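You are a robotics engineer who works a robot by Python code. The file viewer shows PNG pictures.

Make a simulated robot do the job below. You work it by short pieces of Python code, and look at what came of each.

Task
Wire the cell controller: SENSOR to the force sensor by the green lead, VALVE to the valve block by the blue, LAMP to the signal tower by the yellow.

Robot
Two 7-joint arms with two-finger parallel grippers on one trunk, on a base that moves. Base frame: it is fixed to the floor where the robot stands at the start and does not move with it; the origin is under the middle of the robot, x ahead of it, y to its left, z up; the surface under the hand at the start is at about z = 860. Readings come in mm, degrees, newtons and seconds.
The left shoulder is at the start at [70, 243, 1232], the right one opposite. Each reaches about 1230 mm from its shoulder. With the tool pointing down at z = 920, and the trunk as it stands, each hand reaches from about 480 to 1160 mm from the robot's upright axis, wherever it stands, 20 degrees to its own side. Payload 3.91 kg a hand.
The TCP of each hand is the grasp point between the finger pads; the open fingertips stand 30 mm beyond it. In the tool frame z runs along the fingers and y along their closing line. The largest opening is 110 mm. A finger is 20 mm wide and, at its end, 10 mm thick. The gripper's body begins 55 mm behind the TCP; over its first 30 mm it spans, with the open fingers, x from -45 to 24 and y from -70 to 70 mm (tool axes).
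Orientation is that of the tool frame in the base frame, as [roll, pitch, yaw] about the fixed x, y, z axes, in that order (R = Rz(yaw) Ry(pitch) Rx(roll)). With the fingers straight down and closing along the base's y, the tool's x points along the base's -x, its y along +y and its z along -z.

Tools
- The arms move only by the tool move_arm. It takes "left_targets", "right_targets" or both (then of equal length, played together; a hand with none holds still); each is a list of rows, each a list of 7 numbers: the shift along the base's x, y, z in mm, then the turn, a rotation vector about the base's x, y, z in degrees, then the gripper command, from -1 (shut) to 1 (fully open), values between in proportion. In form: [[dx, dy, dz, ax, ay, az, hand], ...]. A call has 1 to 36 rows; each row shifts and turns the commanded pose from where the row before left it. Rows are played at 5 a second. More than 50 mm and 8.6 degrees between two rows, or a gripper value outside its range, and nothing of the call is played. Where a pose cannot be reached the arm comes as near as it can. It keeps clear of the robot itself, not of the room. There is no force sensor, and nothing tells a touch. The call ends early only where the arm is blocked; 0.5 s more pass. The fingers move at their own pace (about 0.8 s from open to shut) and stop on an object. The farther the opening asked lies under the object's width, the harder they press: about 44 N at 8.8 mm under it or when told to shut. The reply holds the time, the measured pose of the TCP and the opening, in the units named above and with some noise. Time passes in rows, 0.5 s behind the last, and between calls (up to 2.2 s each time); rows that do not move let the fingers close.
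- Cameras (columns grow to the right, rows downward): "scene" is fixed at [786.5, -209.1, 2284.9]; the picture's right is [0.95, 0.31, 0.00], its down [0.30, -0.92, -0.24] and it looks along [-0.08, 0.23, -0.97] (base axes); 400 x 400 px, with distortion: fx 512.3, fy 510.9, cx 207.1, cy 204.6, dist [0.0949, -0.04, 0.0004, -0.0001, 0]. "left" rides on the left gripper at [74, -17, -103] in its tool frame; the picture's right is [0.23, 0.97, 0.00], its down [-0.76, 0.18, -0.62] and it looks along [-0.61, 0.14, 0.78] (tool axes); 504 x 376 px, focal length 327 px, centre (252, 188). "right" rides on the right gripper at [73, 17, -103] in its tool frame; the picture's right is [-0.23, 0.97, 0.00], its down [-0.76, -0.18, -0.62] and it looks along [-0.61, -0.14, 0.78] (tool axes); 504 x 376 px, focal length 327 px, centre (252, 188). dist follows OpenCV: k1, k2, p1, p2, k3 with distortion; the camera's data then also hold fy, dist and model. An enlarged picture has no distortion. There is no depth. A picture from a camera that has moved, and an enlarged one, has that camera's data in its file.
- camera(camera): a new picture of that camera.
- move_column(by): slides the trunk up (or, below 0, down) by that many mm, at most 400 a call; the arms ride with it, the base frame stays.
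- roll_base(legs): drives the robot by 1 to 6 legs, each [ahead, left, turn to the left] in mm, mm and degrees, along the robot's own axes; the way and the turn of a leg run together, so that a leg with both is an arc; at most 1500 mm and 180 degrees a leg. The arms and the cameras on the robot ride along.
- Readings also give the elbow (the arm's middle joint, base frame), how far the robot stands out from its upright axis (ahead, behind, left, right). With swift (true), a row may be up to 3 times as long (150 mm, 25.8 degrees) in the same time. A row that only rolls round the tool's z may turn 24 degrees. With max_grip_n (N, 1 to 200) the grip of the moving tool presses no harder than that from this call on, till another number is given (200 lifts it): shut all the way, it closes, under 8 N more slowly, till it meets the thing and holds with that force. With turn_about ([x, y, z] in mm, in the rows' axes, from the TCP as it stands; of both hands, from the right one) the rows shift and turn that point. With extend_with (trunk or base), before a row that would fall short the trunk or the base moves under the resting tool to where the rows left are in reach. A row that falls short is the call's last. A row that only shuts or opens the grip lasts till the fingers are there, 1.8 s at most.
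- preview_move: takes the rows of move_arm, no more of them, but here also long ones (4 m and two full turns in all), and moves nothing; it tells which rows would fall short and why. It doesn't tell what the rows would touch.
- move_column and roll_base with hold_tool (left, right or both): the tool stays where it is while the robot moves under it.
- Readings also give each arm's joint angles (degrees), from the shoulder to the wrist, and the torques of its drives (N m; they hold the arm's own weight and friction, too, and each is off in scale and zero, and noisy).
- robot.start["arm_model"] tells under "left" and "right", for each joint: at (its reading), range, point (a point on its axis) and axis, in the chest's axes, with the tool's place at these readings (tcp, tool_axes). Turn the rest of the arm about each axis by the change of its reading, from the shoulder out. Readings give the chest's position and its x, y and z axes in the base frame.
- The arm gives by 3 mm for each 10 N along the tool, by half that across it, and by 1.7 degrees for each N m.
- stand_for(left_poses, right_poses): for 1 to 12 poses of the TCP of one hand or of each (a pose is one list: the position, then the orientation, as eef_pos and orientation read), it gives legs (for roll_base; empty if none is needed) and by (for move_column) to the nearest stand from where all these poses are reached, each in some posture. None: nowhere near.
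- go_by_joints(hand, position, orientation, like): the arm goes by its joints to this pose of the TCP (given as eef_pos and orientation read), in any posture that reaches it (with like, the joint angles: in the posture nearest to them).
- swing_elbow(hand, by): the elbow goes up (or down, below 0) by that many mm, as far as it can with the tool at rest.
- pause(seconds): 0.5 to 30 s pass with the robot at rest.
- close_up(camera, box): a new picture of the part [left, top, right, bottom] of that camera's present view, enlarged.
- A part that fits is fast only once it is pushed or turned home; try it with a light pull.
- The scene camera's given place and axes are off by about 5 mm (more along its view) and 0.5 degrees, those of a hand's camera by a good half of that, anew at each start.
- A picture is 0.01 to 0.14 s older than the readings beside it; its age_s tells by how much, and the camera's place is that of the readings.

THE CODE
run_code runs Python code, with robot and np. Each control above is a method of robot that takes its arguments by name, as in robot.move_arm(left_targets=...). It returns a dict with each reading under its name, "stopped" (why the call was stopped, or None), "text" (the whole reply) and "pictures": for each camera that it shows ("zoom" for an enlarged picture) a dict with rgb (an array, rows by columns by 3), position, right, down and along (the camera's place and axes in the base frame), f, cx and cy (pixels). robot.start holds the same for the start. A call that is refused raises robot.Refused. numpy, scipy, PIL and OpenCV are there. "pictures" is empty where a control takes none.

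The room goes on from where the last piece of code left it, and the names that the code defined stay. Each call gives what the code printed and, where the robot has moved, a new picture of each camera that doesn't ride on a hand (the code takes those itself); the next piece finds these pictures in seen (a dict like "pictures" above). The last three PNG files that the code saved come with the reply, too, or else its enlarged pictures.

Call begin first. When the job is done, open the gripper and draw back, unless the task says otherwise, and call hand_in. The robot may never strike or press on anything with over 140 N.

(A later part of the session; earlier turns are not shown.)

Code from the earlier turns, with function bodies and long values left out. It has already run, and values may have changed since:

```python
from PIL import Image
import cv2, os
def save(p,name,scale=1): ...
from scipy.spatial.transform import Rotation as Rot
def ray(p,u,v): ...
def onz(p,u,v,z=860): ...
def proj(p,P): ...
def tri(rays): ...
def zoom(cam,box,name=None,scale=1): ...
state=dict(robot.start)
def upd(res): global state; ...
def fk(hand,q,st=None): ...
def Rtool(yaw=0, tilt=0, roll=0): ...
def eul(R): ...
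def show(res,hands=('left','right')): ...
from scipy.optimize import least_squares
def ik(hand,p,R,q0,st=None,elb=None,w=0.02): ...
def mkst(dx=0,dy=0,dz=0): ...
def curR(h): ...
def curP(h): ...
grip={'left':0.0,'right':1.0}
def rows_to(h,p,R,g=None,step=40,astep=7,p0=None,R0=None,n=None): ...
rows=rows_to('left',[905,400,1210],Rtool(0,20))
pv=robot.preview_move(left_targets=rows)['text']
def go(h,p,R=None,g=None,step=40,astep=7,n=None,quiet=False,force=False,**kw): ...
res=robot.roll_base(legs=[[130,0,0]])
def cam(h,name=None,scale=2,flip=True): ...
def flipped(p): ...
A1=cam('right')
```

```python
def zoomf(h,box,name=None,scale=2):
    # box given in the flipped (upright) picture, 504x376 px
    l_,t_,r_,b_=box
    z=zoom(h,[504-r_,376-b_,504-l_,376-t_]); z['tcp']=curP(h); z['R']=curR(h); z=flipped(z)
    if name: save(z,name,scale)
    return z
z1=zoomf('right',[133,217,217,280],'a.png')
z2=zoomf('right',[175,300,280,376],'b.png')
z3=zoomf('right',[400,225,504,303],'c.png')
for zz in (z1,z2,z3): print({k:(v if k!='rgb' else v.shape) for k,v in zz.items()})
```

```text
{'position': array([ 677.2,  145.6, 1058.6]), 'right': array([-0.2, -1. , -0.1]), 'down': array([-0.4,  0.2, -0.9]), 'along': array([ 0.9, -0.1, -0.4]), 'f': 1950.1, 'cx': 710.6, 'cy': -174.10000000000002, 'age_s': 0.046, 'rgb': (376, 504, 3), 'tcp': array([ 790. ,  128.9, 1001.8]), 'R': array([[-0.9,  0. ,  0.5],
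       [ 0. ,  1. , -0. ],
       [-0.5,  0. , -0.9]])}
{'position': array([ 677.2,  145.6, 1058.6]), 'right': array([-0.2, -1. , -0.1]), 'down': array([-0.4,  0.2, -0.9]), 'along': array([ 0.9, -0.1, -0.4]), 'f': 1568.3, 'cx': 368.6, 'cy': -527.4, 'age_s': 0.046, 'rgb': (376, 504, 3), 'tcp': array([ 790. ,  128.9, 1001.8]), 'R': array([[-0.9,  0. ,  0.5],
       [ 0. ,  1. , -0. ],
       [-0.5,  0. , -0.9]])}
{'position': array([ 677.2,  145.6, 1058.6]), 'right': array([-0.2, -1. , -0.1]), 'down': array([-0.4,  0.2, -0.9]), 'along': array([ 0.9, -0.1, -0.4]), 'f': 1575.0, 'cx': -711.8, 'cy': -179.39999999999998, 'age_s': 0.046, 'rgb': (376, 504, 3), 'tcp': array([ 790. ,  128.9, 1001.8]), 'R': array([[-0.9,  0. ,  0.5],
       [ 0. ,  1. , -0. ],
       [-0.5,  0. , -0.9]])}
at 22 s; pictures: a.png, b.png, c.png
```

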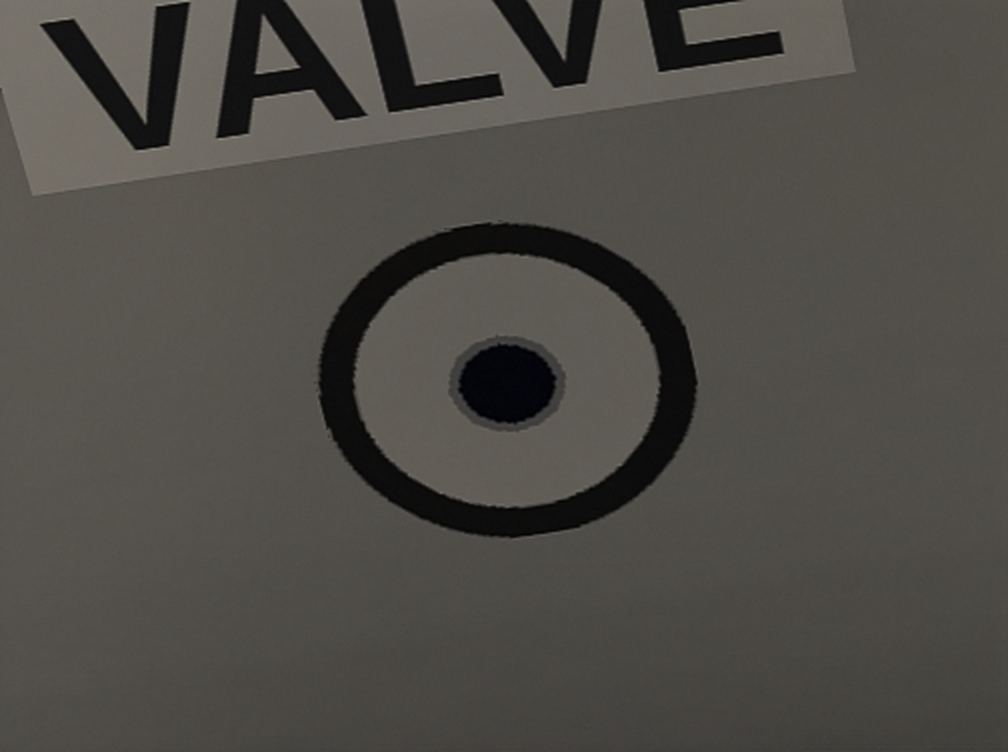

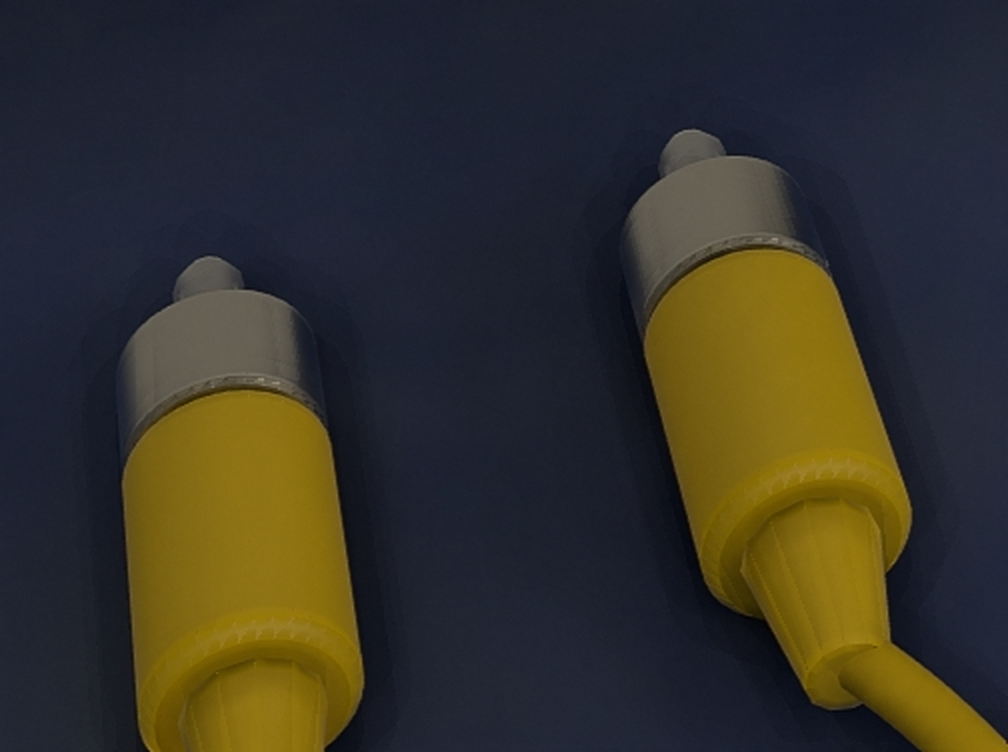

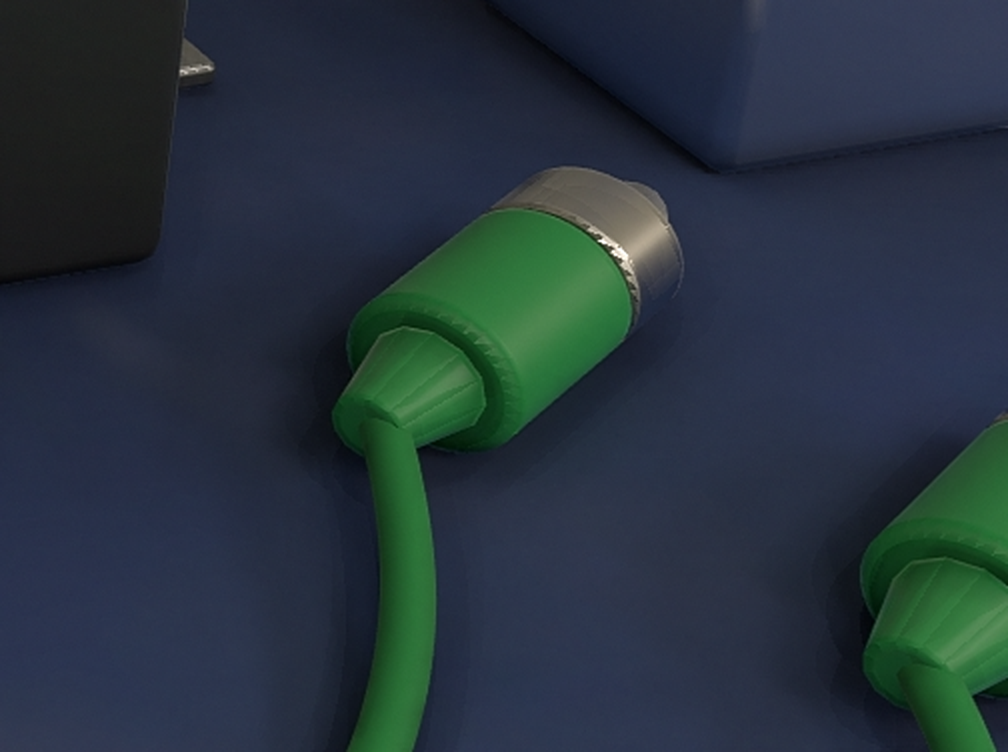

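```python
go('left',[700,380,1260],Rtool(-5,95)); print(state['stands out'])
go('right',[800,290,1000],Rtool(0,28))
A2=cam('right'); save(flipped(A2),'a.png',2)
go('right',[790,-50,1000],Rtool(0,28))
A3=cam('right'); save(flipped(A3),'b.png',2)
```

```text
NOT MOVED left hand would fall short: row 6 (row 6: joint 4 at its end (1 is at the shoulder); short by 14.0 mm and 2.0 degrees; the last pose is in reach with the trunk moved by 50.0 mm; with extend_with the robot looks for a place from which the rows are in reach)
Traceback (most recent call last):
  File "code14", line 2, in <module>
    go('left',[700,380,1260],Rtool(-5,95)); print(state['stands out'])
    ~~^^^^^^^^^^^^^^^^^^^^^^^^^^^^^^^^^^^^
  File "code11", line 9, in go
    print('NOT MOVED',pv); raise RuntimeError(pv)
                           ^^^^^^^^^^^^^^^^^^^^^^
RuntimeError: left hand would fall short: row 6 (row 6: joint 4 at its end (1 is at the shoulder); short by 14.0 mm and 2.0 degrees; the last pose is in reach with the trunk moved by 50.0 mm; with extend_with the robot looks for a place from which the rows are in reach)
at 22 s; pictures: scene
```

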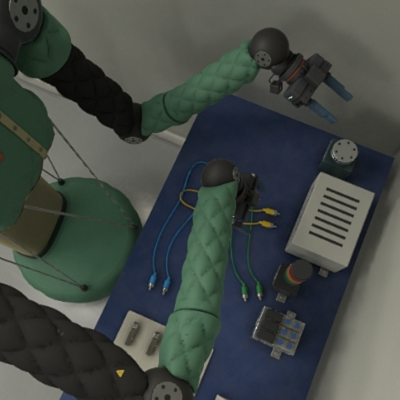

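```python
go('left',[680,380,1170],Rtool(0,95)); print(state['stands out'])
```

```text
left [ 678.7  378.2 1173.1] [ 2.2 85.1  2.3] w 55.5 q [-13.   -7.1  25.2 143.   42.2 -40.9 -32.9] elb [114.1 190.3 881.2]
[687.0, 270.0, 446.0, 420.0]
at 24 s; pictures: scene
```

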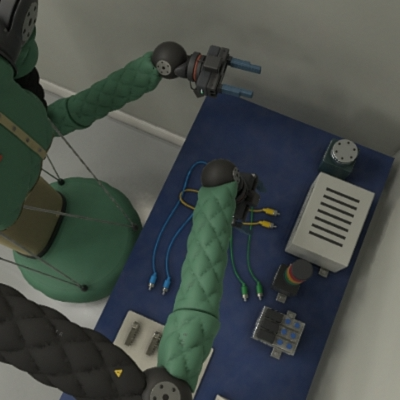

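```python
go('right',[830,280,1000],Rtool(0,25))
A2=cam('right'); save(flipped(A2),'a.png',2)
go('right',[790,-50,1000],Rtool(0,28))
A3=cam('right'); save(flipped(A3),'b.png',2)
```

```text
right [828.4 281.3 999.3] [-180.   25. -180.] w 109.9 q [  82.1   -0.7 -107.1   90.4 -124.5   76.3  -79.4] elb [ 733.4 -197.5 1326.1]
right [ 789.5  -50.3 1000.8] [179.8  27.6 179.8] w 109.9 q [  86.5   33.2 -115.3  120.5 -137.    71.6  -78.2] elb [ 668.9 -509.5 1364.4]
at 29 s; pictures: scene, a.png, b.png
```

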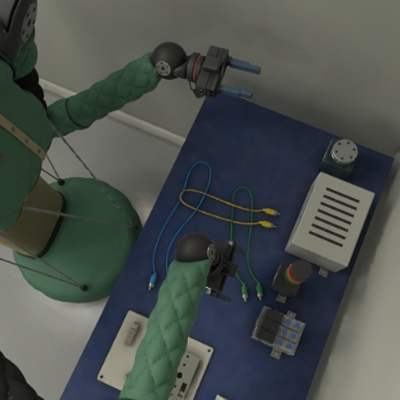

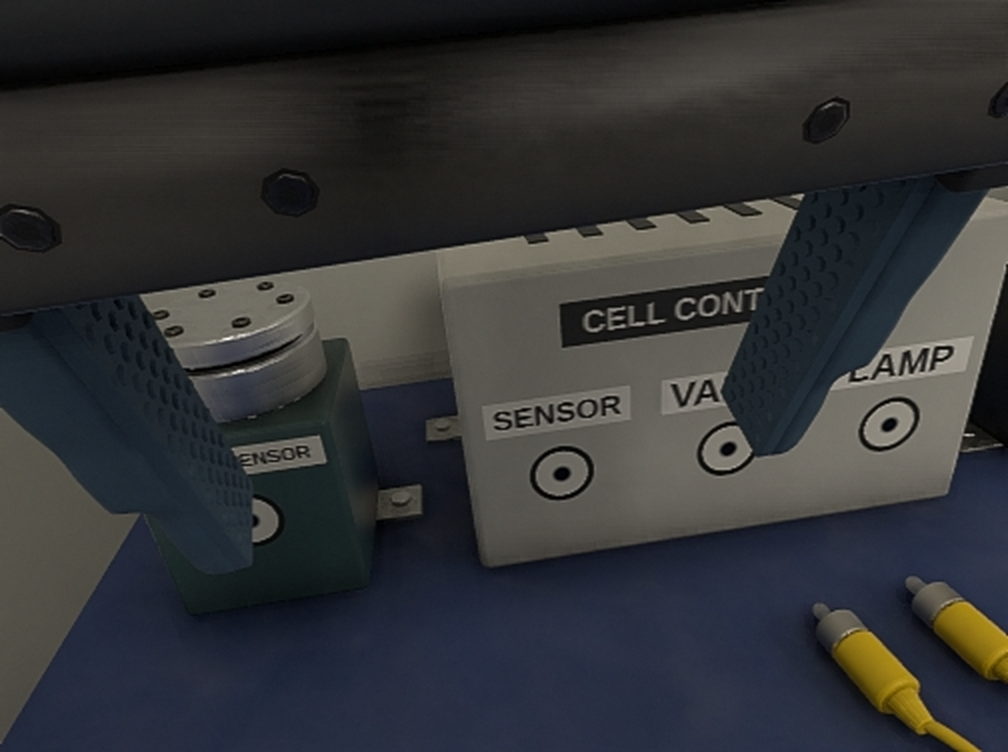

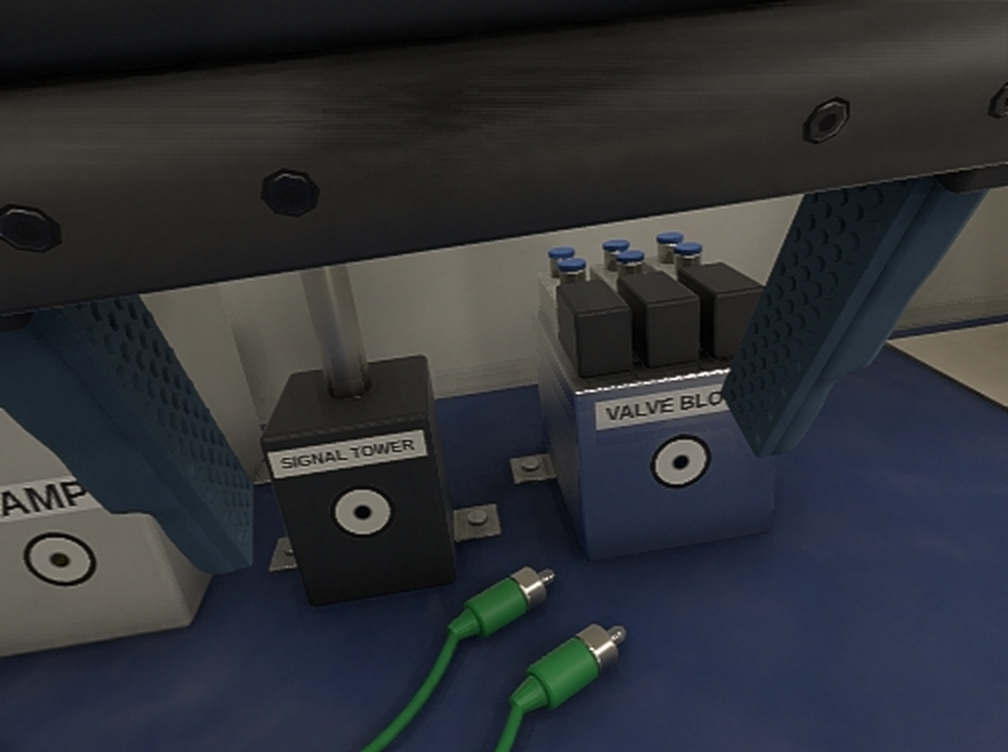

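```python
F1,F2,F3=flipped(A1),flipped(A2),flipped(A3)
def r2(p,u,v): return ray(p,(u-0.5)/2,(v-0.5)/2)
np.set_printoptions(precision=2,suppress=True,linewidth=170)
print('valve',tri([r2(F1,350,498),r2(F2,727,449)]))
print('lamp',tri([r2(F1,511,473),r2(F2,889,425),r2(F3,59,560)]))
print('corner BR',tri([r2(F1,597,540),r2(F2,949,493),r2(F3,192,625)]))
print('corner BL',tri([r2(F1,134,614),r2(F2,484,567)]))
print('tower corner',tri([r2(F1,703,523),r2(F3,311,605)]))
def onplane(r_,P,n):
    o,d=r_; return o+d*((np.array(P)-o)@n)/(d@n)
print('sensor corners',[onplane(r2(F2,*uv),[0,0,860],np.array([0,0,1.])) for uv in [(191,614),(368,587)]])
print('tower corners',[onplane(r2(F3,*uv),[0,0,860],np.array([0,0,1.])) for uv in [(311,605),(454,584)]])
print('valve corners',[onplane(r2(F3,*uv),[0,0,860],np.array([0,0,1.])) for uv in [(589,559),(773,532)]])
for i in range(4):
    c=robot.camera(camera='right')['pictures']['right'];print(c['position'],c['along']*1000,c['age_s'])
for i in range(4):
    res=robot.pause(seconds=0.5);c=robot.camera(camera='right')['pictures']['right'];print(res['right_eef_pos'],res['right_orientation'],c['position'],c['along']*1000,c['age_s'])
```

```text
valve (array([918.05, 178.52, 907.52]), [0.69, 0.69])
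lamp (array([911.33, 110.69, 907.82]), [0.9, 0.8, 0.15])
corner BR (array([909.85,  74.29, 864.52]), [0.81, 0.41, 0.46])
corner BL (array([928.6 , 281.24, 864.84]), [0.63, 0.63])
tower corner (array([905.95,  24.78, 864.2 ]), [0.46, 0.46])
sensor corners [array([943.8 , 405.02, 860.  ]), array([936.44, 330.95, 860.  ])]
tower corners [array([910.2 ,  25.92, 860.  ]), array([902.76, -35.89, 860.  ])]
valve corners [array([898.81, -96.15, 860.  ]), array([ 888.84, -179.04,  860.  ])]
[ 677.3  -32.7 1057.1] [ 900.6 -141.9 -410.8] 0.032
[ 677.3  -32.7 1057.1] [ 900.6 -141.9 -410.8] 0.032
[ 677.3  -32.7 1057.1] [ 900.6 -141.9 -410.8] 0.032
[ 677.3  -32.7 1057.1] [ 900.6 -141.9 -410.8] 0.032
[789.6, -50.0, 1000.7] [179.8, 27.6, 179.8] [ 677.4  -32.4 1057. ] [ 900.5 -142.  -410.8] 0.043
[789.7, -50.0, 1000.7] [179.8, 27.6, 179.8] [ 677.6  -32.3 1057. ] [ 900.5 -142.1 -410.8] 0.021
[789.7, -50.0, 1000.7] [179.8, 27.6, 179.8] [ 677.5  -32.4 1057. ] [ 900.5 -142.1 -410.8] 0.032
[789.7, -50.0, 1000.7] [179.8, 27.6, 179.8] [ 677.5  -32.4 1057. ] [ 900.5 -142.1 -410.8] 0.044
at 31 s; pictures: scene
```

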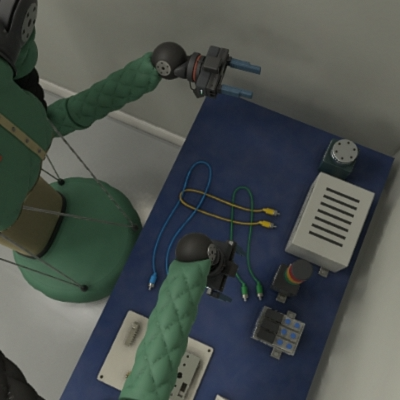

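```python
nrm=np.array([np.cos(np.radians(-5.3)),np.sin(np.radians(-5.3)),0])
SOCK={'VALVE':np.array([918.05,178.52,907.5]),'LAMP':np.array([911.33,110.69,907.8])}
SOCK['SENSOR']=onplane(r2(F2,562,473),SOCK['VALVE'],nrm)
SOCK['force']=onplane(r2(F2,254,520),[936,368,0],nrm)
SOCK['tower']=onplane(r2(F3,362,512),[903,-5,0],nrm)
SOCK['block']=onplane(r2(F3,681,462),[890,-137,0],nrm)
print(SOCK)
def zoom_at(h,P,w=84,name=None,scale=2,flip=True,full=None):
    c=full or robot.camera(camera=h)['pictures'][h]
    H,W=c['rgb'].shape[:2]
    if (np.array(P)-c['position'])@c['along']<=10: return None
    u,v=proj(c,P); hh=w*H/W
    if u<5 or v<5 or u>W-5 or v>H-5: return None
    l_=int(round(np.clip(u-w/2,0,W-w))); t_=int(round(np.clip(v-hh/2,0,H-hh)))
    z=zoom(h,[l_,t_,l_+w,min(H,t_+int(round(hh)))])
    if h!='scene':
        z['tcp']=curP(h); z['R']=curR(h)
        if flip: z=flipped(z)
    z['hand']=h
    if name: save(z,name,scale)
    return z
def find_socket(z,P):
    g=cv2.GaussianBlur(np.asarray(z['rgb']).astype(np.float32).mean(2),(0,0),1.0)
    uv=proj(z,P); dist=(np.array(P)-z['position'])@z['along']; s=z['f']/dist
    best=None
    u0,v0=int(uv[0]),int(uv[1]); rr=int(9*s)
    patch=g[max(0,v0-rr):v0+rr,max(0,u0-rr):u0+rr]
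    if patch.size<100: return None
    hi=np.percentile(patch,70); lo=np.percentile(patch,3); th=lo+0.6*(hi-lo)
    m=(g>th).astype(np.uint8)
    cs,hier=cv2.findContours(m,cv2.RETR_CCOMP,cv2.CHAIN_APPROX_NONE)
    for i,c in enumerate(cs):
        par=hier[0][i][3]
        if par<0 or len(c)<20: continue
        e=cv2.fitEllipse(c); 
        if not(6<max(e[1])/s<11): continue
        if abs(cv2.contourArea(c)/(np.pi/4*e[1][0]*e[1][1])-1)>0.04: continue
        d=np.hypot(*(np.array(e[0])-uv))
        if d<12*s and(best is None or d<best[0]): best=(d,e,cv2.fitEllipse(cs[par]))
    if best is None: return None
    return np.array(best[1][0]),best[1],best[2],s
OBS=[]
def survey(h='right',names=None):
    robot.pause(seconds=0.5) 
    upd(robot.pause(seconds=0.5))
    c=robot.camera(camera=h)['pictures'][h]
    out=[]
    for n in names or SOCK:
        z=zoom_at(h,SOCK[n],full=c)
        if z is None: continue
        r_=find_socket(z,SOCK[n])
        if r_ is None: continue
        OBS.append(dict(n=n,h=h,z=z,uv=r_[0])); out.append((n,np.round((r_[0]-proj(z,SOCK[n]))/r_[3],1),round(max(r_[1][1])/r_[3],1),round(max(r_[2][1])/r_[3],1)))
    print(out)
survey()
for p,R in [([800,-130,985],Rtool(0,22)),([800,-110,1000],Rtool(28,25)),([810,0,985],Rtool(-30,22)),([810,60,985],Rtool(0,25,18))]:
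    go('right',p,R,quiet=True); survey()
```

```text
{'VALVE': array([918.05, 178.52, 907.5 ]), 'LAMP': array([911.33, 110.69, 907.8 ]), 'SENSOR': array([924.28, 245.7 , 906.99]), 'force': array([935.83, 366.15, 906.26]), 'tower': array([902.99,  -5.08, 906.11]), 'block': array([ 890.14, -135.49,  906.38])}
[('LAMP', array([-0.3, -0.3]), np.float64(7.8), np.float64(23.1)), ('tower', array([-0.2, -0.3]), np.float64(7.2), np.float64(21.4)), ('block', array([-0.6, -0.4]), np.float64(7.1), np.float64(21.2))]
[('block', array([-0.4,  0.2]), np.float64(7.1), np.float64(21.0))]
[('tower', array([ 1.2, -0.5]), np.float64(7.0), np.float64(20.9)), ('block', array([ 0.5, -1.3]), np.float64(7.3), np.float64(21.6))]
[('tower', array([-0.6,  0.2]), np.float64(7.4), np.float64(21.9)), ('block', array([-1. ,  0.2]), np.float64(7.1), np.float64(21.0))]
[('LAMP', array([ 0.1, -0.1]), np.float64(7.1), np.float64(20.9)), ('SENSOR', array([-0.3, -0.3]), np.float64(7.6), np.float64(22.9)), ('tower', array([ 0.5, -0.5]), np.float64(7.2), np.float64(21.4))]
at 42 s; pictures: scene, 114_zoom.png, 115_zoom.png, 116_zoom.png
```

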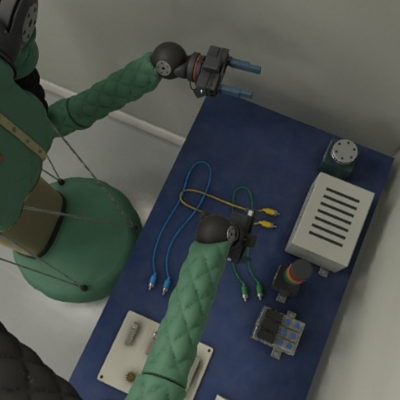

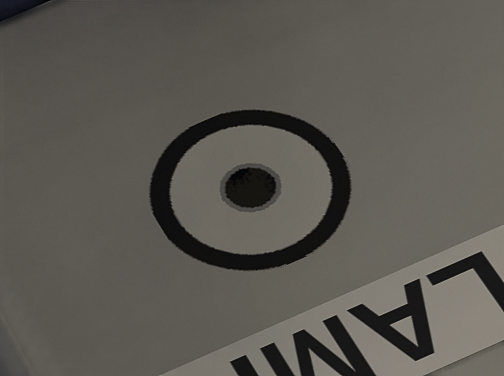

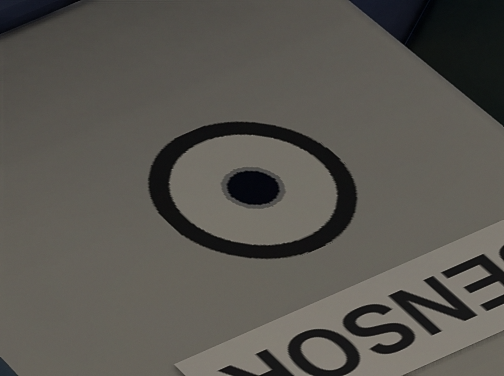

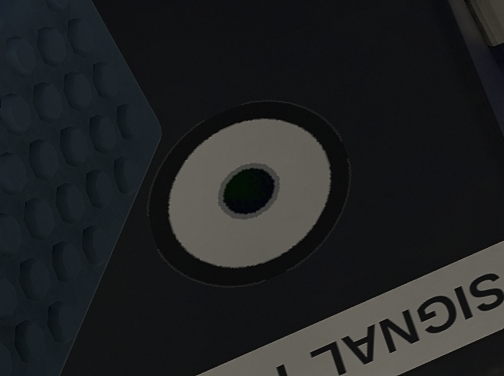

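```python
for p,R in [([820,130,960],Rtool(0,28)),([810,170,1000],Rtool(25,20,-18)),([820,220,1000],Rtool(-30,15)),([850,250,950],Rtool(-5,28)),([850,320,990],Rtool(15,22)),([865,365,950],Rtool(-5,25)),([840,330,1030],Rtool(0,10,15)),([800,230,1060],Rtool(0,5))]:
    try: go('right',p,R,quiet=True); survey()
    except RuntimeError as e: pass
def corr(z,x):
    # camera data corrected by mount error x (3 shift in tool frame mm, 3 rotation in tool frame deg)
    q=dict(z); R=z['R']; dR=R@Rot.from_rotvec(np.radians(x[3:6])).as_matrix()@R.T
    q['position']=np.array(z['position'])+R@x[:3]
    for k in('right','down','along'): q[k]=dR@np.array(z[k])
    return q
names=list(SOCK)
def resid(x,obs):
    e=[]
    for o in obs:
        P=x[6+3*names.index(o['n']):][:3]; q=corr(o['z'],x[:6])
        s=q['f']/((P-q['position'])@q['along'])
        e+=list((proj(q,P)-o['uv'])/s)
    e+=list(x[:3]/3*0.2)+list(x[3:6]/0.3*0.2)
    return np.array(e)
x0=np.r_[np.zeros(6),np.concatenate([SOCK[n] for n in names])]
s=least_squares(resid,x0,args=(OBS,)); print(s.x[:6]); 
for i,n in enumerate(names): print(n,s.x[6+3*i:9+3*i],sum(o['n']==n for o in OBS))
print(s.fun[:-6].std(),np.abs(s.fun[:-6]).max()); print(np.sqrt(np.diag(np.linalg.inv(s.jac.T@s.jac)))*s.fun[:-6].std())
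Image.new('RGB',(8,8)).save('x.png')
```

```text
[('VALVE', array([-0.6,  0.4]), np.float64(7.2), np.float64(21.4)), ('LAMP', array([-0.8,  0.5]), np.float64(7.0), np.float64(20.8))]
[('VALVE', array([0.3, 0.1]), np.float64(7.1), np.float64(20.8)), ('LAMP', array([ 0.2, -0.1]), np.float64(7.3), np.float64(21.5)), ('SENSOR', array([-0.1, -0.4]), np.float64(7.2), np.float64(21.0)), ('tower', array([2.7, 0.6]), np.float64(8.3), np.float64(24.9))]
[('VALVE', array([-2.1,  0.7]), np.float64(7.1), np.float64(21.0)), ('LAMP', array([-2.5,  0.8]), np.float64(7.0), np.float64(20.8)), ('tower', array([ 0.1, -0.1]), np.float64(7.4), np.float64(21.7))]
[('VALVE', array([-1.4,  0. ]), np.float64(7.1), np.float64(21.0)), ('LAMP', array([0.6, 9.8]), np.float64(6.1), np.float64(57.2)), ('SENSOR', array([-1.7, -0.3]), np.float64(7.0), np.float64(20.8)), ('force', array([-2.9, -0.5]), np.float64(7.9), np.float64(23.2))]
[('VALVE', array([-1. , -0.9]), np.float64(7.9), np.float64(23.9)), ('SENSOR', array([-0.8, -1.2]), np.float64(7.3), np.float64(21.8)), ('force', array([-1.1, -1.5]), np.float64(7.0), np.float64(20.8))]
[('VALVE', array([-2. ,  0.3]), np.float64(7.5), np.float64(22.7)), ('force', array([-2.8, -0.5]), np.float64(7.1), np.float64(21.0))]
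[('force', array([-3.2, -1. ]), np.float64(7.1), np.float64(20.9))]
[('VALVE', array([-0.8, -0.6]), np.float64(7.1), np.float64(20.8)), ('LAMP', array([-1.5, -0.7]), np.float64(7.3), np.float64(21.3)), ('SENSOR', array([-1.1, -1. ]), np.float64(7.1), np.float64(20.9)), ('tower', array([ 0.7, -0.1]), np.float64(8.0), np.float64(23.5))]
[-3.3   1.77  1.95  0.36  0.12 -0.12]
VALVE [922.22 180.   906.71] 7
LAMP [915.71 111.77 904.88] 7
SENSOR [928.78 247.5  905.86] 5
force [940.72 369.36 905.92] 4
tower [905.32  -4.84 906.61] 7
block [ 892.64 -133.97  907.21] 4
1.057253786139176 7.033608122490691
[1.65 1.46 2.02 0.24 0.33 0.17 1.12 0.9  1.71 1.06 0.86 1.45 1.42 0.89 1.6  1.97 1.03 2.11 0.98 0.91 1.42 1.43 1.08 1.73]
at 61 s; pictures: scene, x.png
```

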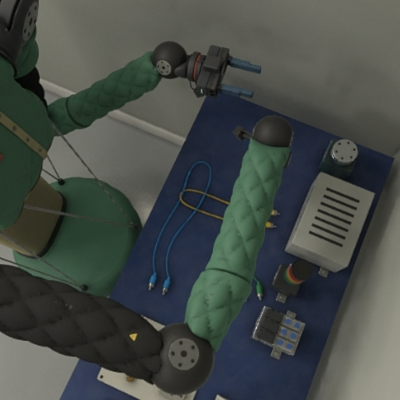

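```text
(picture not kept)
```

```python
OBS=[o for o in OBS if np.linalg.norm(o['uv']-proj(o['z'],SOCK[o['n']]))/(o['z']['f']/((SOCK[o['n']]-o['z']['position'])@o['z']['along']))<6]
s=least_squares(resid,x0,args=(OBS,)); print(s.x[:6]); 
for i,n in enumerate(names): print(n,s.x[6+3*i:9+3*i],sum(o['n']==n for o in OBS))
print(s.fun[:-6].std(),np.abs(s.fun[:-6]).max()); print(np.sqrt(np.diag(np.linalg.inv(s.jac.T@s.jac)))*s.fun[:-6].std())
print(s.fun[:-6].reshape(-1,2).T)
XC={'right':s.x[:6].copy(),'left':np.zeros(6)}
for i,n in enumerate(names): SOCK[n]=s.x[6+3*i:9+3*i].copy()
for F in (F1,F2,F3): F.setdefault('R',None)
G1,G2,G3=[corr(F,XC['right']) for F in (F1,F2,F3)]
print('corner BR',tri([r2(G1,597,540),r2(G2,949,493),r2(G3,192,625)]))
print('corner BL',tri([r2(G1,134,614),r2(G2,484,567)]))
print('tower corner',tri([r2(G1,703,523),r2(G3,311,605)]))
print('ctrl top R',onplane(r2(G1,581,277),SOCK['LAMP'],nrm))
```

```text
[-0.74  0.73  2.53  0.13 -0.36  0.03]
VALVE [921.59 179.38 906.31] 7
LAMP [915.23 111.45 906.42] 6
SENSOR [928.25 246.97 906.11] 5
force [940.1  368.88 905.95] 4
tower [904.57  -5.24 906.46] 7
block [ 892.12 -134.62  906.76] 4
0.2666110850986156 0.6994164253058033
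[0.42 0.37 0.52 0.06 0.08 0.04 0.28 0.23 0.44 0.29 0.22 0.37 0.36 0.23 0.41 0.5  0.26 0.53 0.25 0.23 0.36 0.36 0.27 0.44]
[[ 0.24  0.3   0.18 -0.3  -0.39  0.02 -0.06 -0.1  -0.17 -0.19  0.17  0.18  0.11 -0.01 -0.09  0.56 -0.37 -0.23 -0.06 -0.19  0.15  0.26  0.28  0.2  -0.07 -0.52  0.02
  -0.24  0.44 -0.3   0.1  -0.36  0.44]
 [ 0.45  0.25  0.22 -0.7   0.4   0.58 -0.38 -0.07  0.19  0.17 -0.03 -0.24 -0.25 -0.29 -0.29 -0.22 -0.39 -0.2  -0.13  0.13  0.28  0.15 -0.16  0.25  0.21  0.07  0.12
  -0.15  0.11  0.11  0.03 -0.05 -0.17]]
corner BR (array([912.76,  74.25, 864.13]), [0.95, 0.53, 0.48])
corner BL (array([931.78, 281.28, 864.21]), [0.77, 0.77])
tower corner (array([908.9 ,  24.77, 863.87]), [0.51, 0.51])
ctrl top R [911.86  75.21 988.95]
at 61 s; pictures: none, as the robot has not moved
```

```python
def view(h,P,w=84,name=None,scale=2):
    z=zoom_at(h,P,w,name,scale)
    return corr(z,XC[h]) if h!='scene' else z
def settle(t=0.5): return upd(robot.pause(seconds=t))
go('right',[810,150,1000],Rtool(-5,-5),quiet=True); settle()
V1=view('right',[853,150,870],140,'a.png')
go('right',[800,150,960],Rtool(-75,5),quiet=False); settle()
V2=view('right',[853,150,870],200,'b.png')
f=cam('right'); save(flipped(f),'c.png',2)
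```

```text
right [801.5 151.2 960. ] [-179.8    5.1  104.7] w 109.9 q [  77.8   11.3 -103.4   94.5 -105.4   80.5  -17.8] elb [ 724.3 -312.  1287.5]
at 66 s; pictures: scene, a.png, b.png, c.png
```

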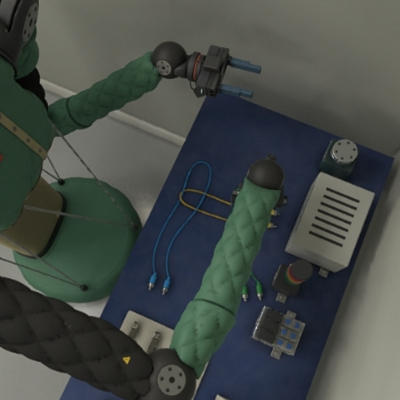

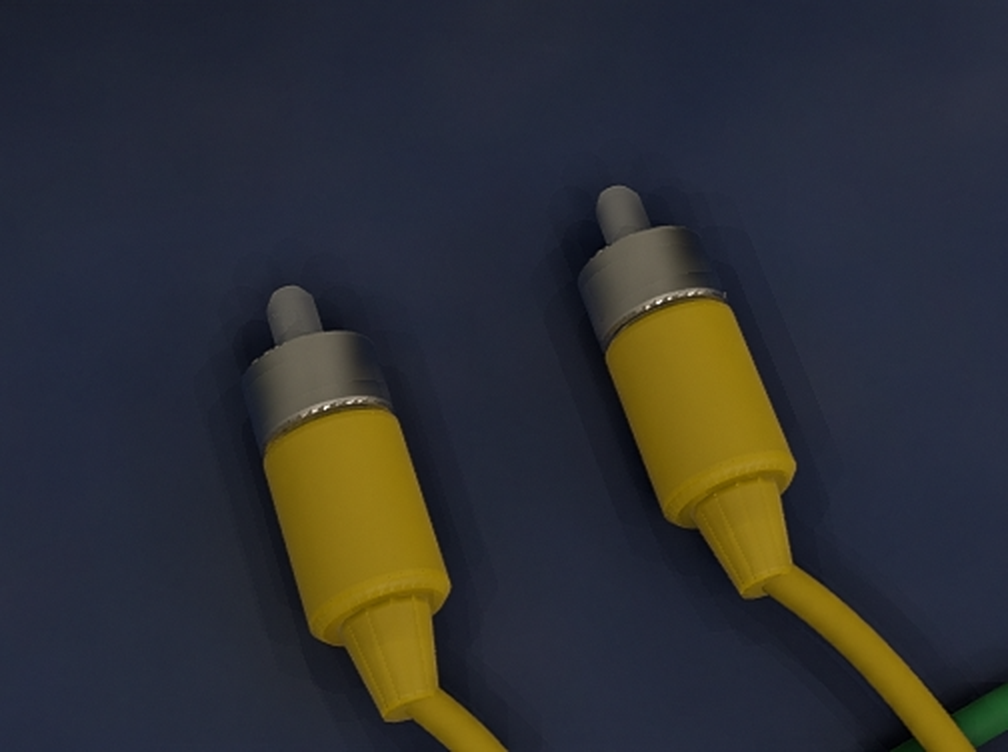

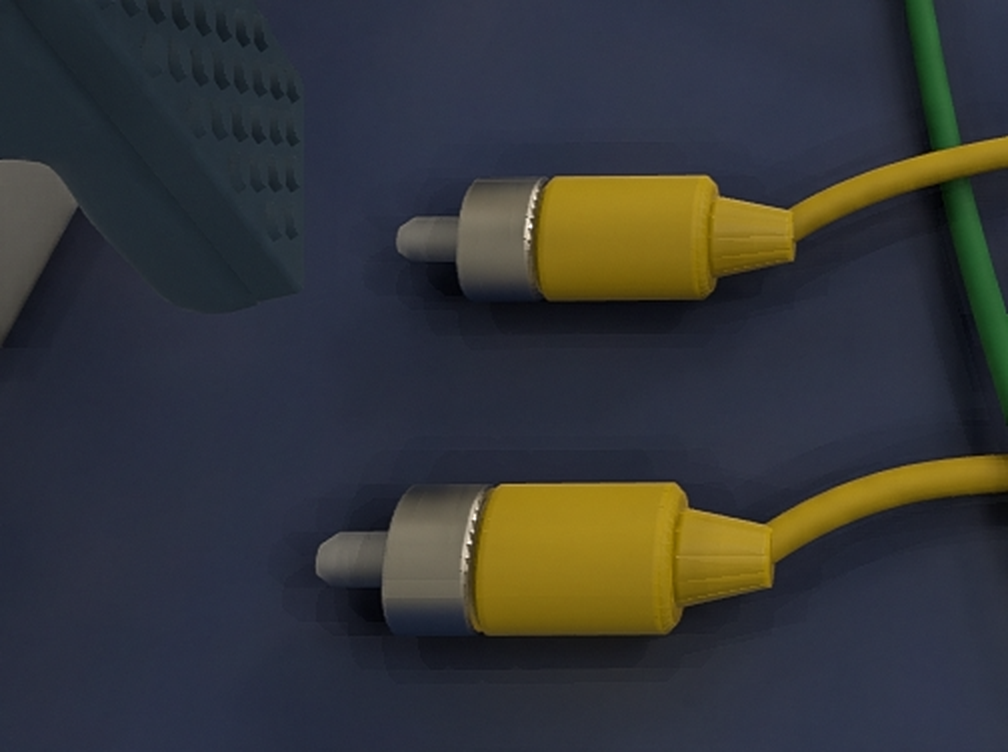

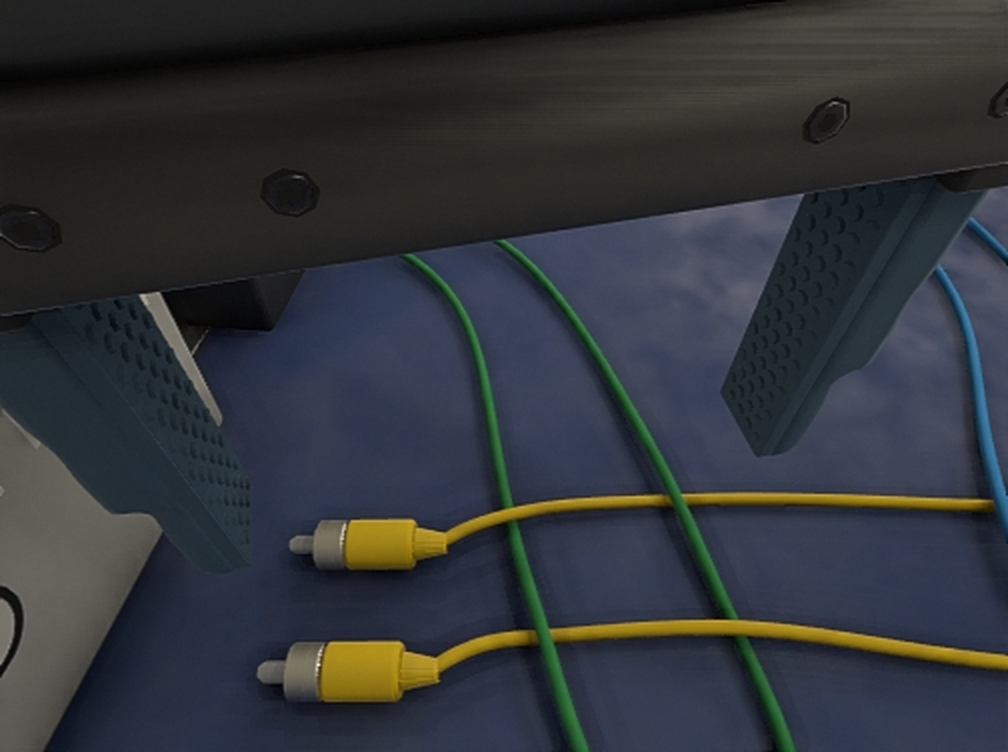

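```python
T1,e1=tri([r2(V1,290,294),r2(V2,316,559)]);E1,e2=tri([r2(V1,412,707),r2(V2,771,556)])
T2,e3=tri([r2(V1,617,193),r2(V2,396,239)]);E2,e4=tri([r2(V1,766,583),r2(V2,794,236)])
print(T1,e1,E1,e2,np.linalg.norm(T1-E1));print(T2,e3,E2,e4,np.linalg.norm(T2-E2))
def s_on_axis(r_,T,E):
    o,d=r_; a=(T-E)/np.linalg.norm(T-E)
    t,s_=np.linalg.lstsq(np.c_[d,-a],T-o,rcond=None)[0]; return round(s_,2),round(np.linalg.norm(o+t*d-T-s_*a),2)
for n,uv in dict(pin_top=(350,532),pin_bot=(350,586),shellfront_t=(407,486),shellfront_b=(402,634),bodyfront_t=(497,483),bodyfront_b=(482,635),rear_t=(682,486),rear_b=(676,632),cone_t=(690,508),cone_b=(685,605),end_t=(771,526),end_b=(772,586)).items():
    print(n,s_on_axis(r2(V2,*uv),T1,E1))
# finger pad corners in the tool frame
f=flipped(corr(f,XC['right']))
for uv,y in [((722,391),-55),((757,456),-55),((251,487),55),((250,565),55)]:
    o,d=r2(f,*uv); ot=f['R'].T@(o-f['tcp']); dt=f['R'].T@d
    print(ot+dt*(y-ot[1])/dt[1])
zoom_at('scene',[800,150,1040],130,'a.png')
zoom_at('scene',[620,380,1170],100,'b.png');
```

```text
[869.85 169.89 869.94] [0.7, 0.7] [820.68 169.04 872.23] [1.02, 1.02] 49.238863745887365
[870.97 131.63 870.18] [0.72, 0.72] [821.56 131.6  873.06] [1.12, 1.12] 49.494954773710155
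pin_top (np.float64(-4.06), np.float64(2.29))
pin_bot (np.float64(-4.8), np.float64(3.01))
shellfront_t (np.float64(-9.88), np.float64(6.83))
shellfront_b (np.float64(-11.14), np.float64(7.66))
bodyfront_t (np.float64(-19.85), np.float64(7.0))
bodyfront_b (np.float64(-19.74), np.float64(7.83))
rear_t (np.float64(-40.22), np.float64(6.44))
rear_b (np.float64(-40.35), np.float64(7.72))
cone_t (np.float64(-41.18), np.float64(4.23))
cone_b (np.float64(-41.13), np.float64(5.18))
end_t (np.float64(-50.01), np.float64(2.35))
end_b (np.float64(-50.3), np.float64(3.46))
[ -7.17 -55.    22.86]
[ 10.86 -55.    23.44]
[-10.75  55.    29.9 ]
[ 8.  55.  29.5]
at 66 s; pictures: a.png, b.png
```

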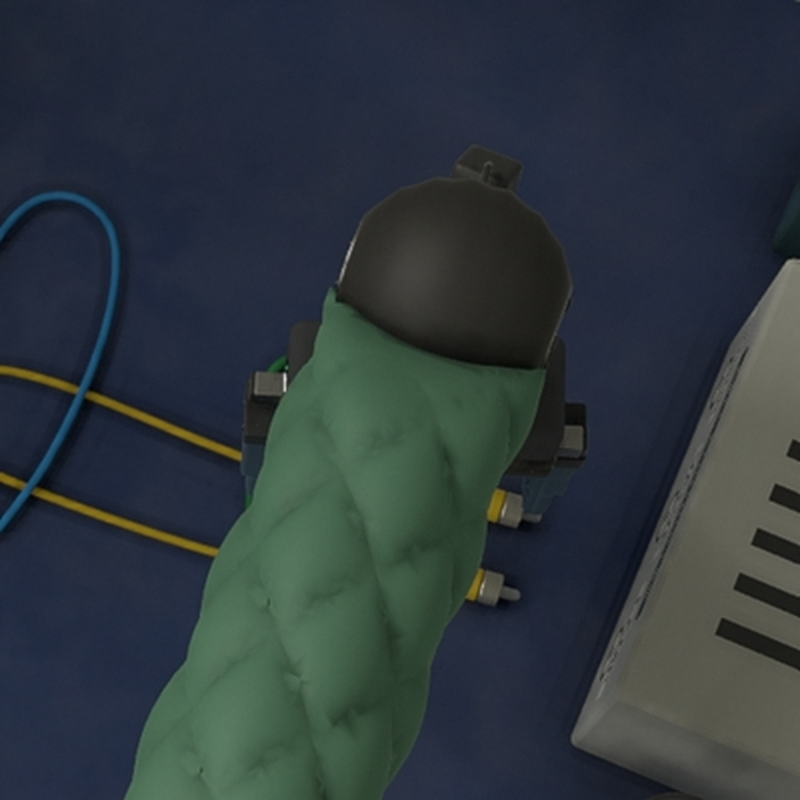

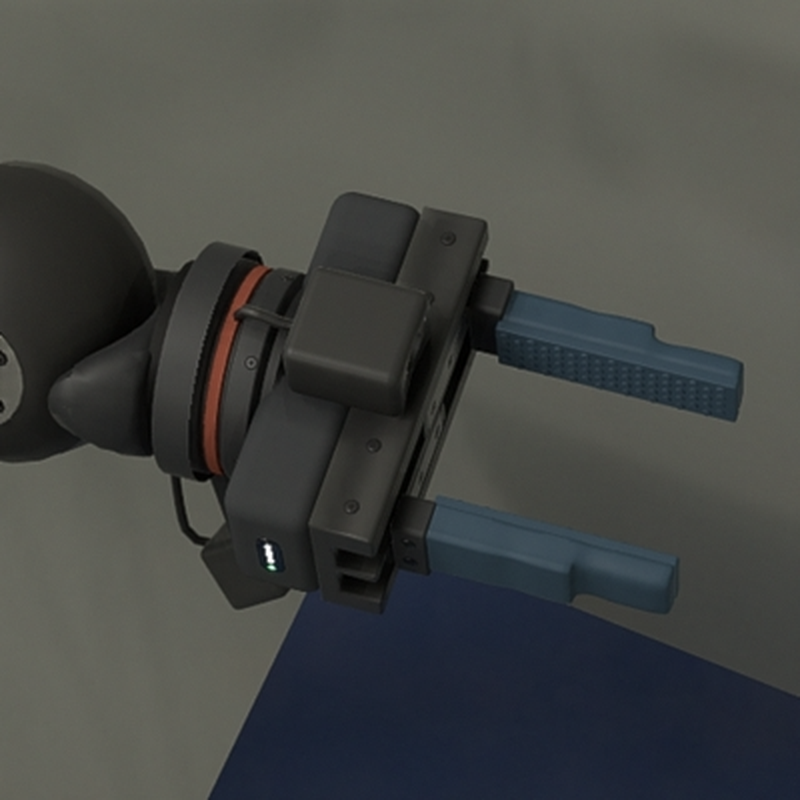

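```python
def setgrip(h,w,n=2,**kw):
    g=float(np.clip(w/55-1,-1,1)); grip[h]=g
    res=robot.move_arm(**{h+'_targets':[[0,0,0,0,0,0,g]]*n},**kw); upd(res); return res[h+'_width']
go('right',[790,60,1000],Rtool(-5,25),quiet=True)
FV=[]
for w,box in [(110,[90,160,426,330]),(60,[130,160,400,330]),(15,[190,180,330,290])]:
    print(setgrip('right',w)); settle()
    z=zoomf('right',box,f'f{w}.png'); z['w']=state['right_width']; FV.append(z)
```

```text
109.9
60.3
14.7
at 73 s; pictures: scene, f110.png, f60.png, f15.png
```

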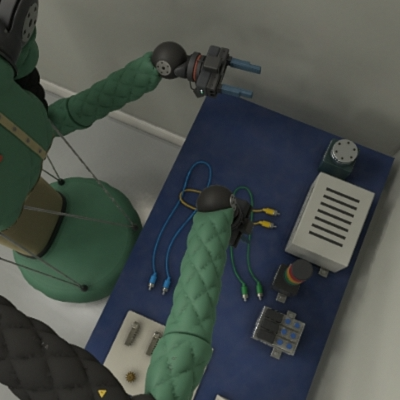

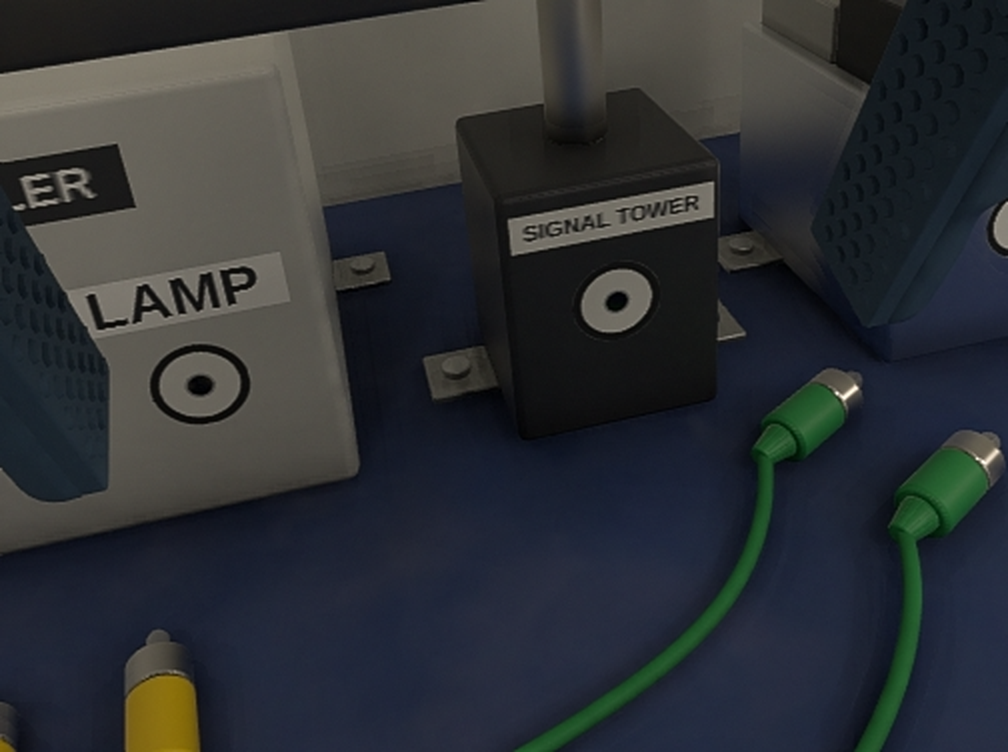

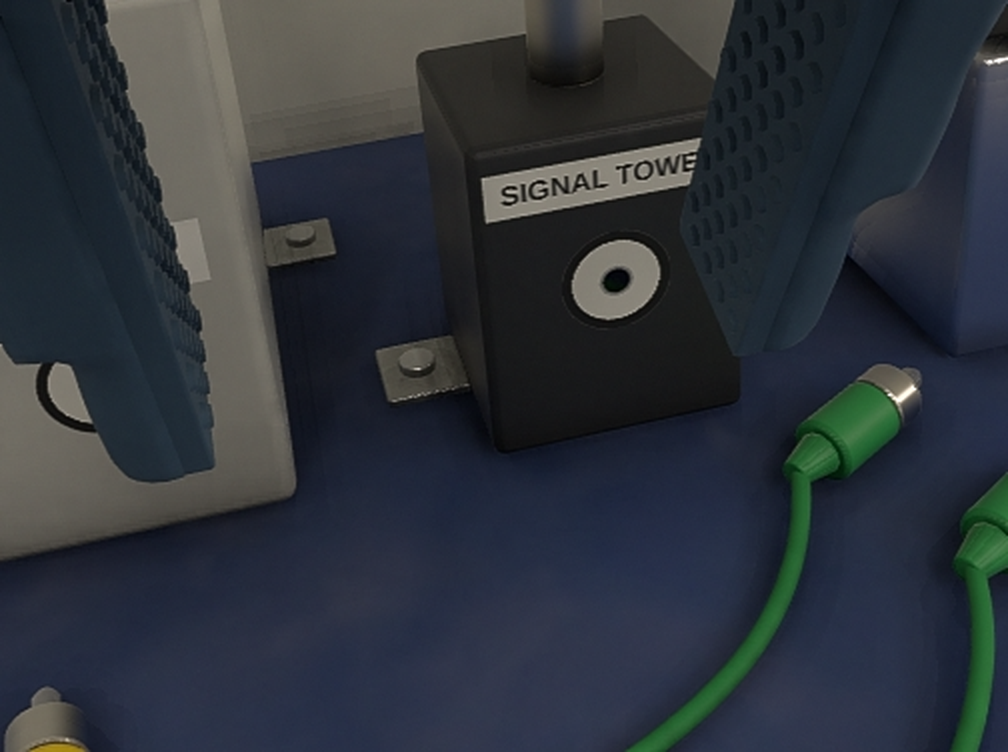

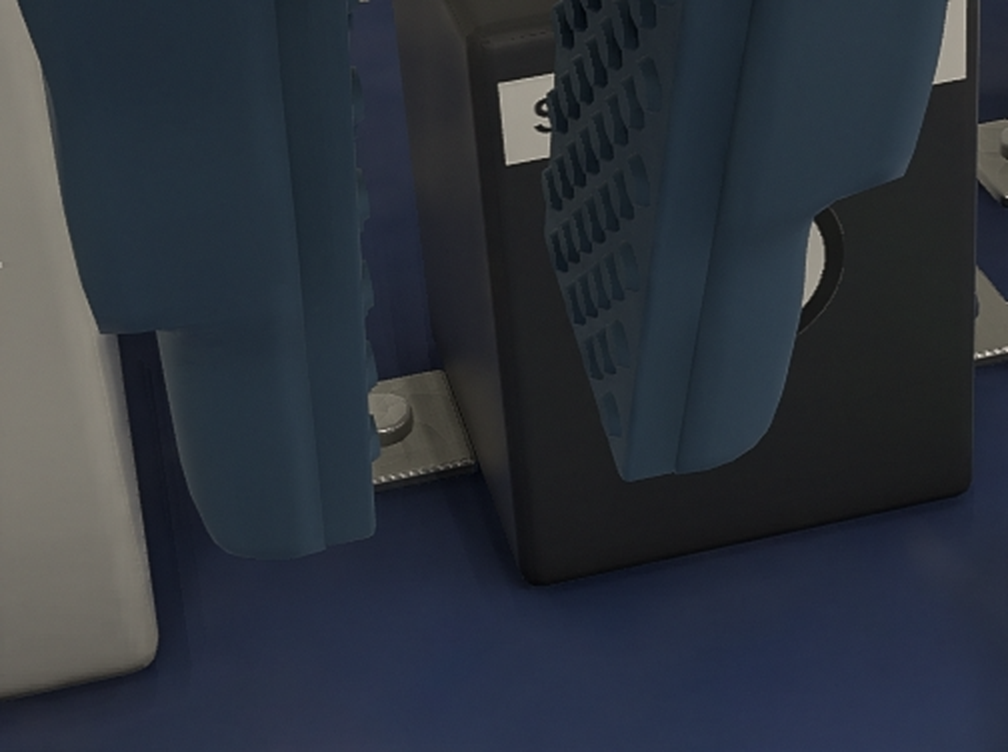

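```python
def toolray(z,u,v,dy=0):
    q=corr(z,XC['right']); o,d=r2(q,u,v); return z['R'].T@(o-z['tcp'])-np.array([0,dy,0]), z['R'].T@d
W=[z['w']/2 for z in FV]
print('right rear',tri([toolray(FV[0],866,325,-W[0]),toolray(FV[1],736,354,-W[1]),toolray(FV[2],624,479,-W[2])]))
print('right front',tri([toolray(FV[0],812,232,-W[0]),toolray(FV[1],681,231,-W[1]),toolray(FV[2],545,236,-W[2])]))
print('left rear',tri([toolray(FV[0],107,488,W[0]),toolray(FV[1],213,466,W[1]),toolray(FV[2],373,535,W[2])]))
q=corr(FV[0],XC['right'])
for n,uv in dict(GBend=(765,456),GAend=(900,528)).items(): print(n,onplane(r2(q,*uv),[0,0,871],np.array([0,0,1.])))
print('tower top',onplane(r2(q,500,195),SOCK['tower'],nrm),onplane(r2(q,718,163),SOCK['tower'],nrm))
print('block',[onplane(r2(G3,*uv),SOCK['block'],nrm) for uv in [(578,392),(578,318),(589,559),(773,532)]])
for n,uv in dict(GBtip=(553,573),GBend=(452,632),GAtip=(625,631),GAend=(515,703)).items(): print(n,onplane(r2(G3,*uv),[0,0,871],np.array([0,0,1.])))
```

```text
right rear (array([ 9.37, -2.58, 30.03]), [0.78, 0.63, 0.36])
right front (array([-9.74, -2.38, 30.17]), [0.49, 0.74, 0.27])
left rear (array([12.85, -0.16, 23.69]), [0.64, 0.52, 0.23])
GBend [866.77 -31.54 871.  ]
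GAend [831.46 -47.58 871.  ]
tower top [907.38  25.03 946.77] [901.74 -35.75 944.55]
block [array([895.83, -94.67, 945.07]), array([895.65, -96.55, 974.73]), array([895.85, -94.39, 864.83]), array([ 888.23, -176.57,  862.9 ])]
GBtip [885.58 -75.82 871.  ]
GBend [867.13 -31.31 871.  ]
GAtip [847.91 -92.09 871.  ]
GAend [830.39 -47.2  871.  ]
at 73 s; pictures: none, as the robot has not moved
```

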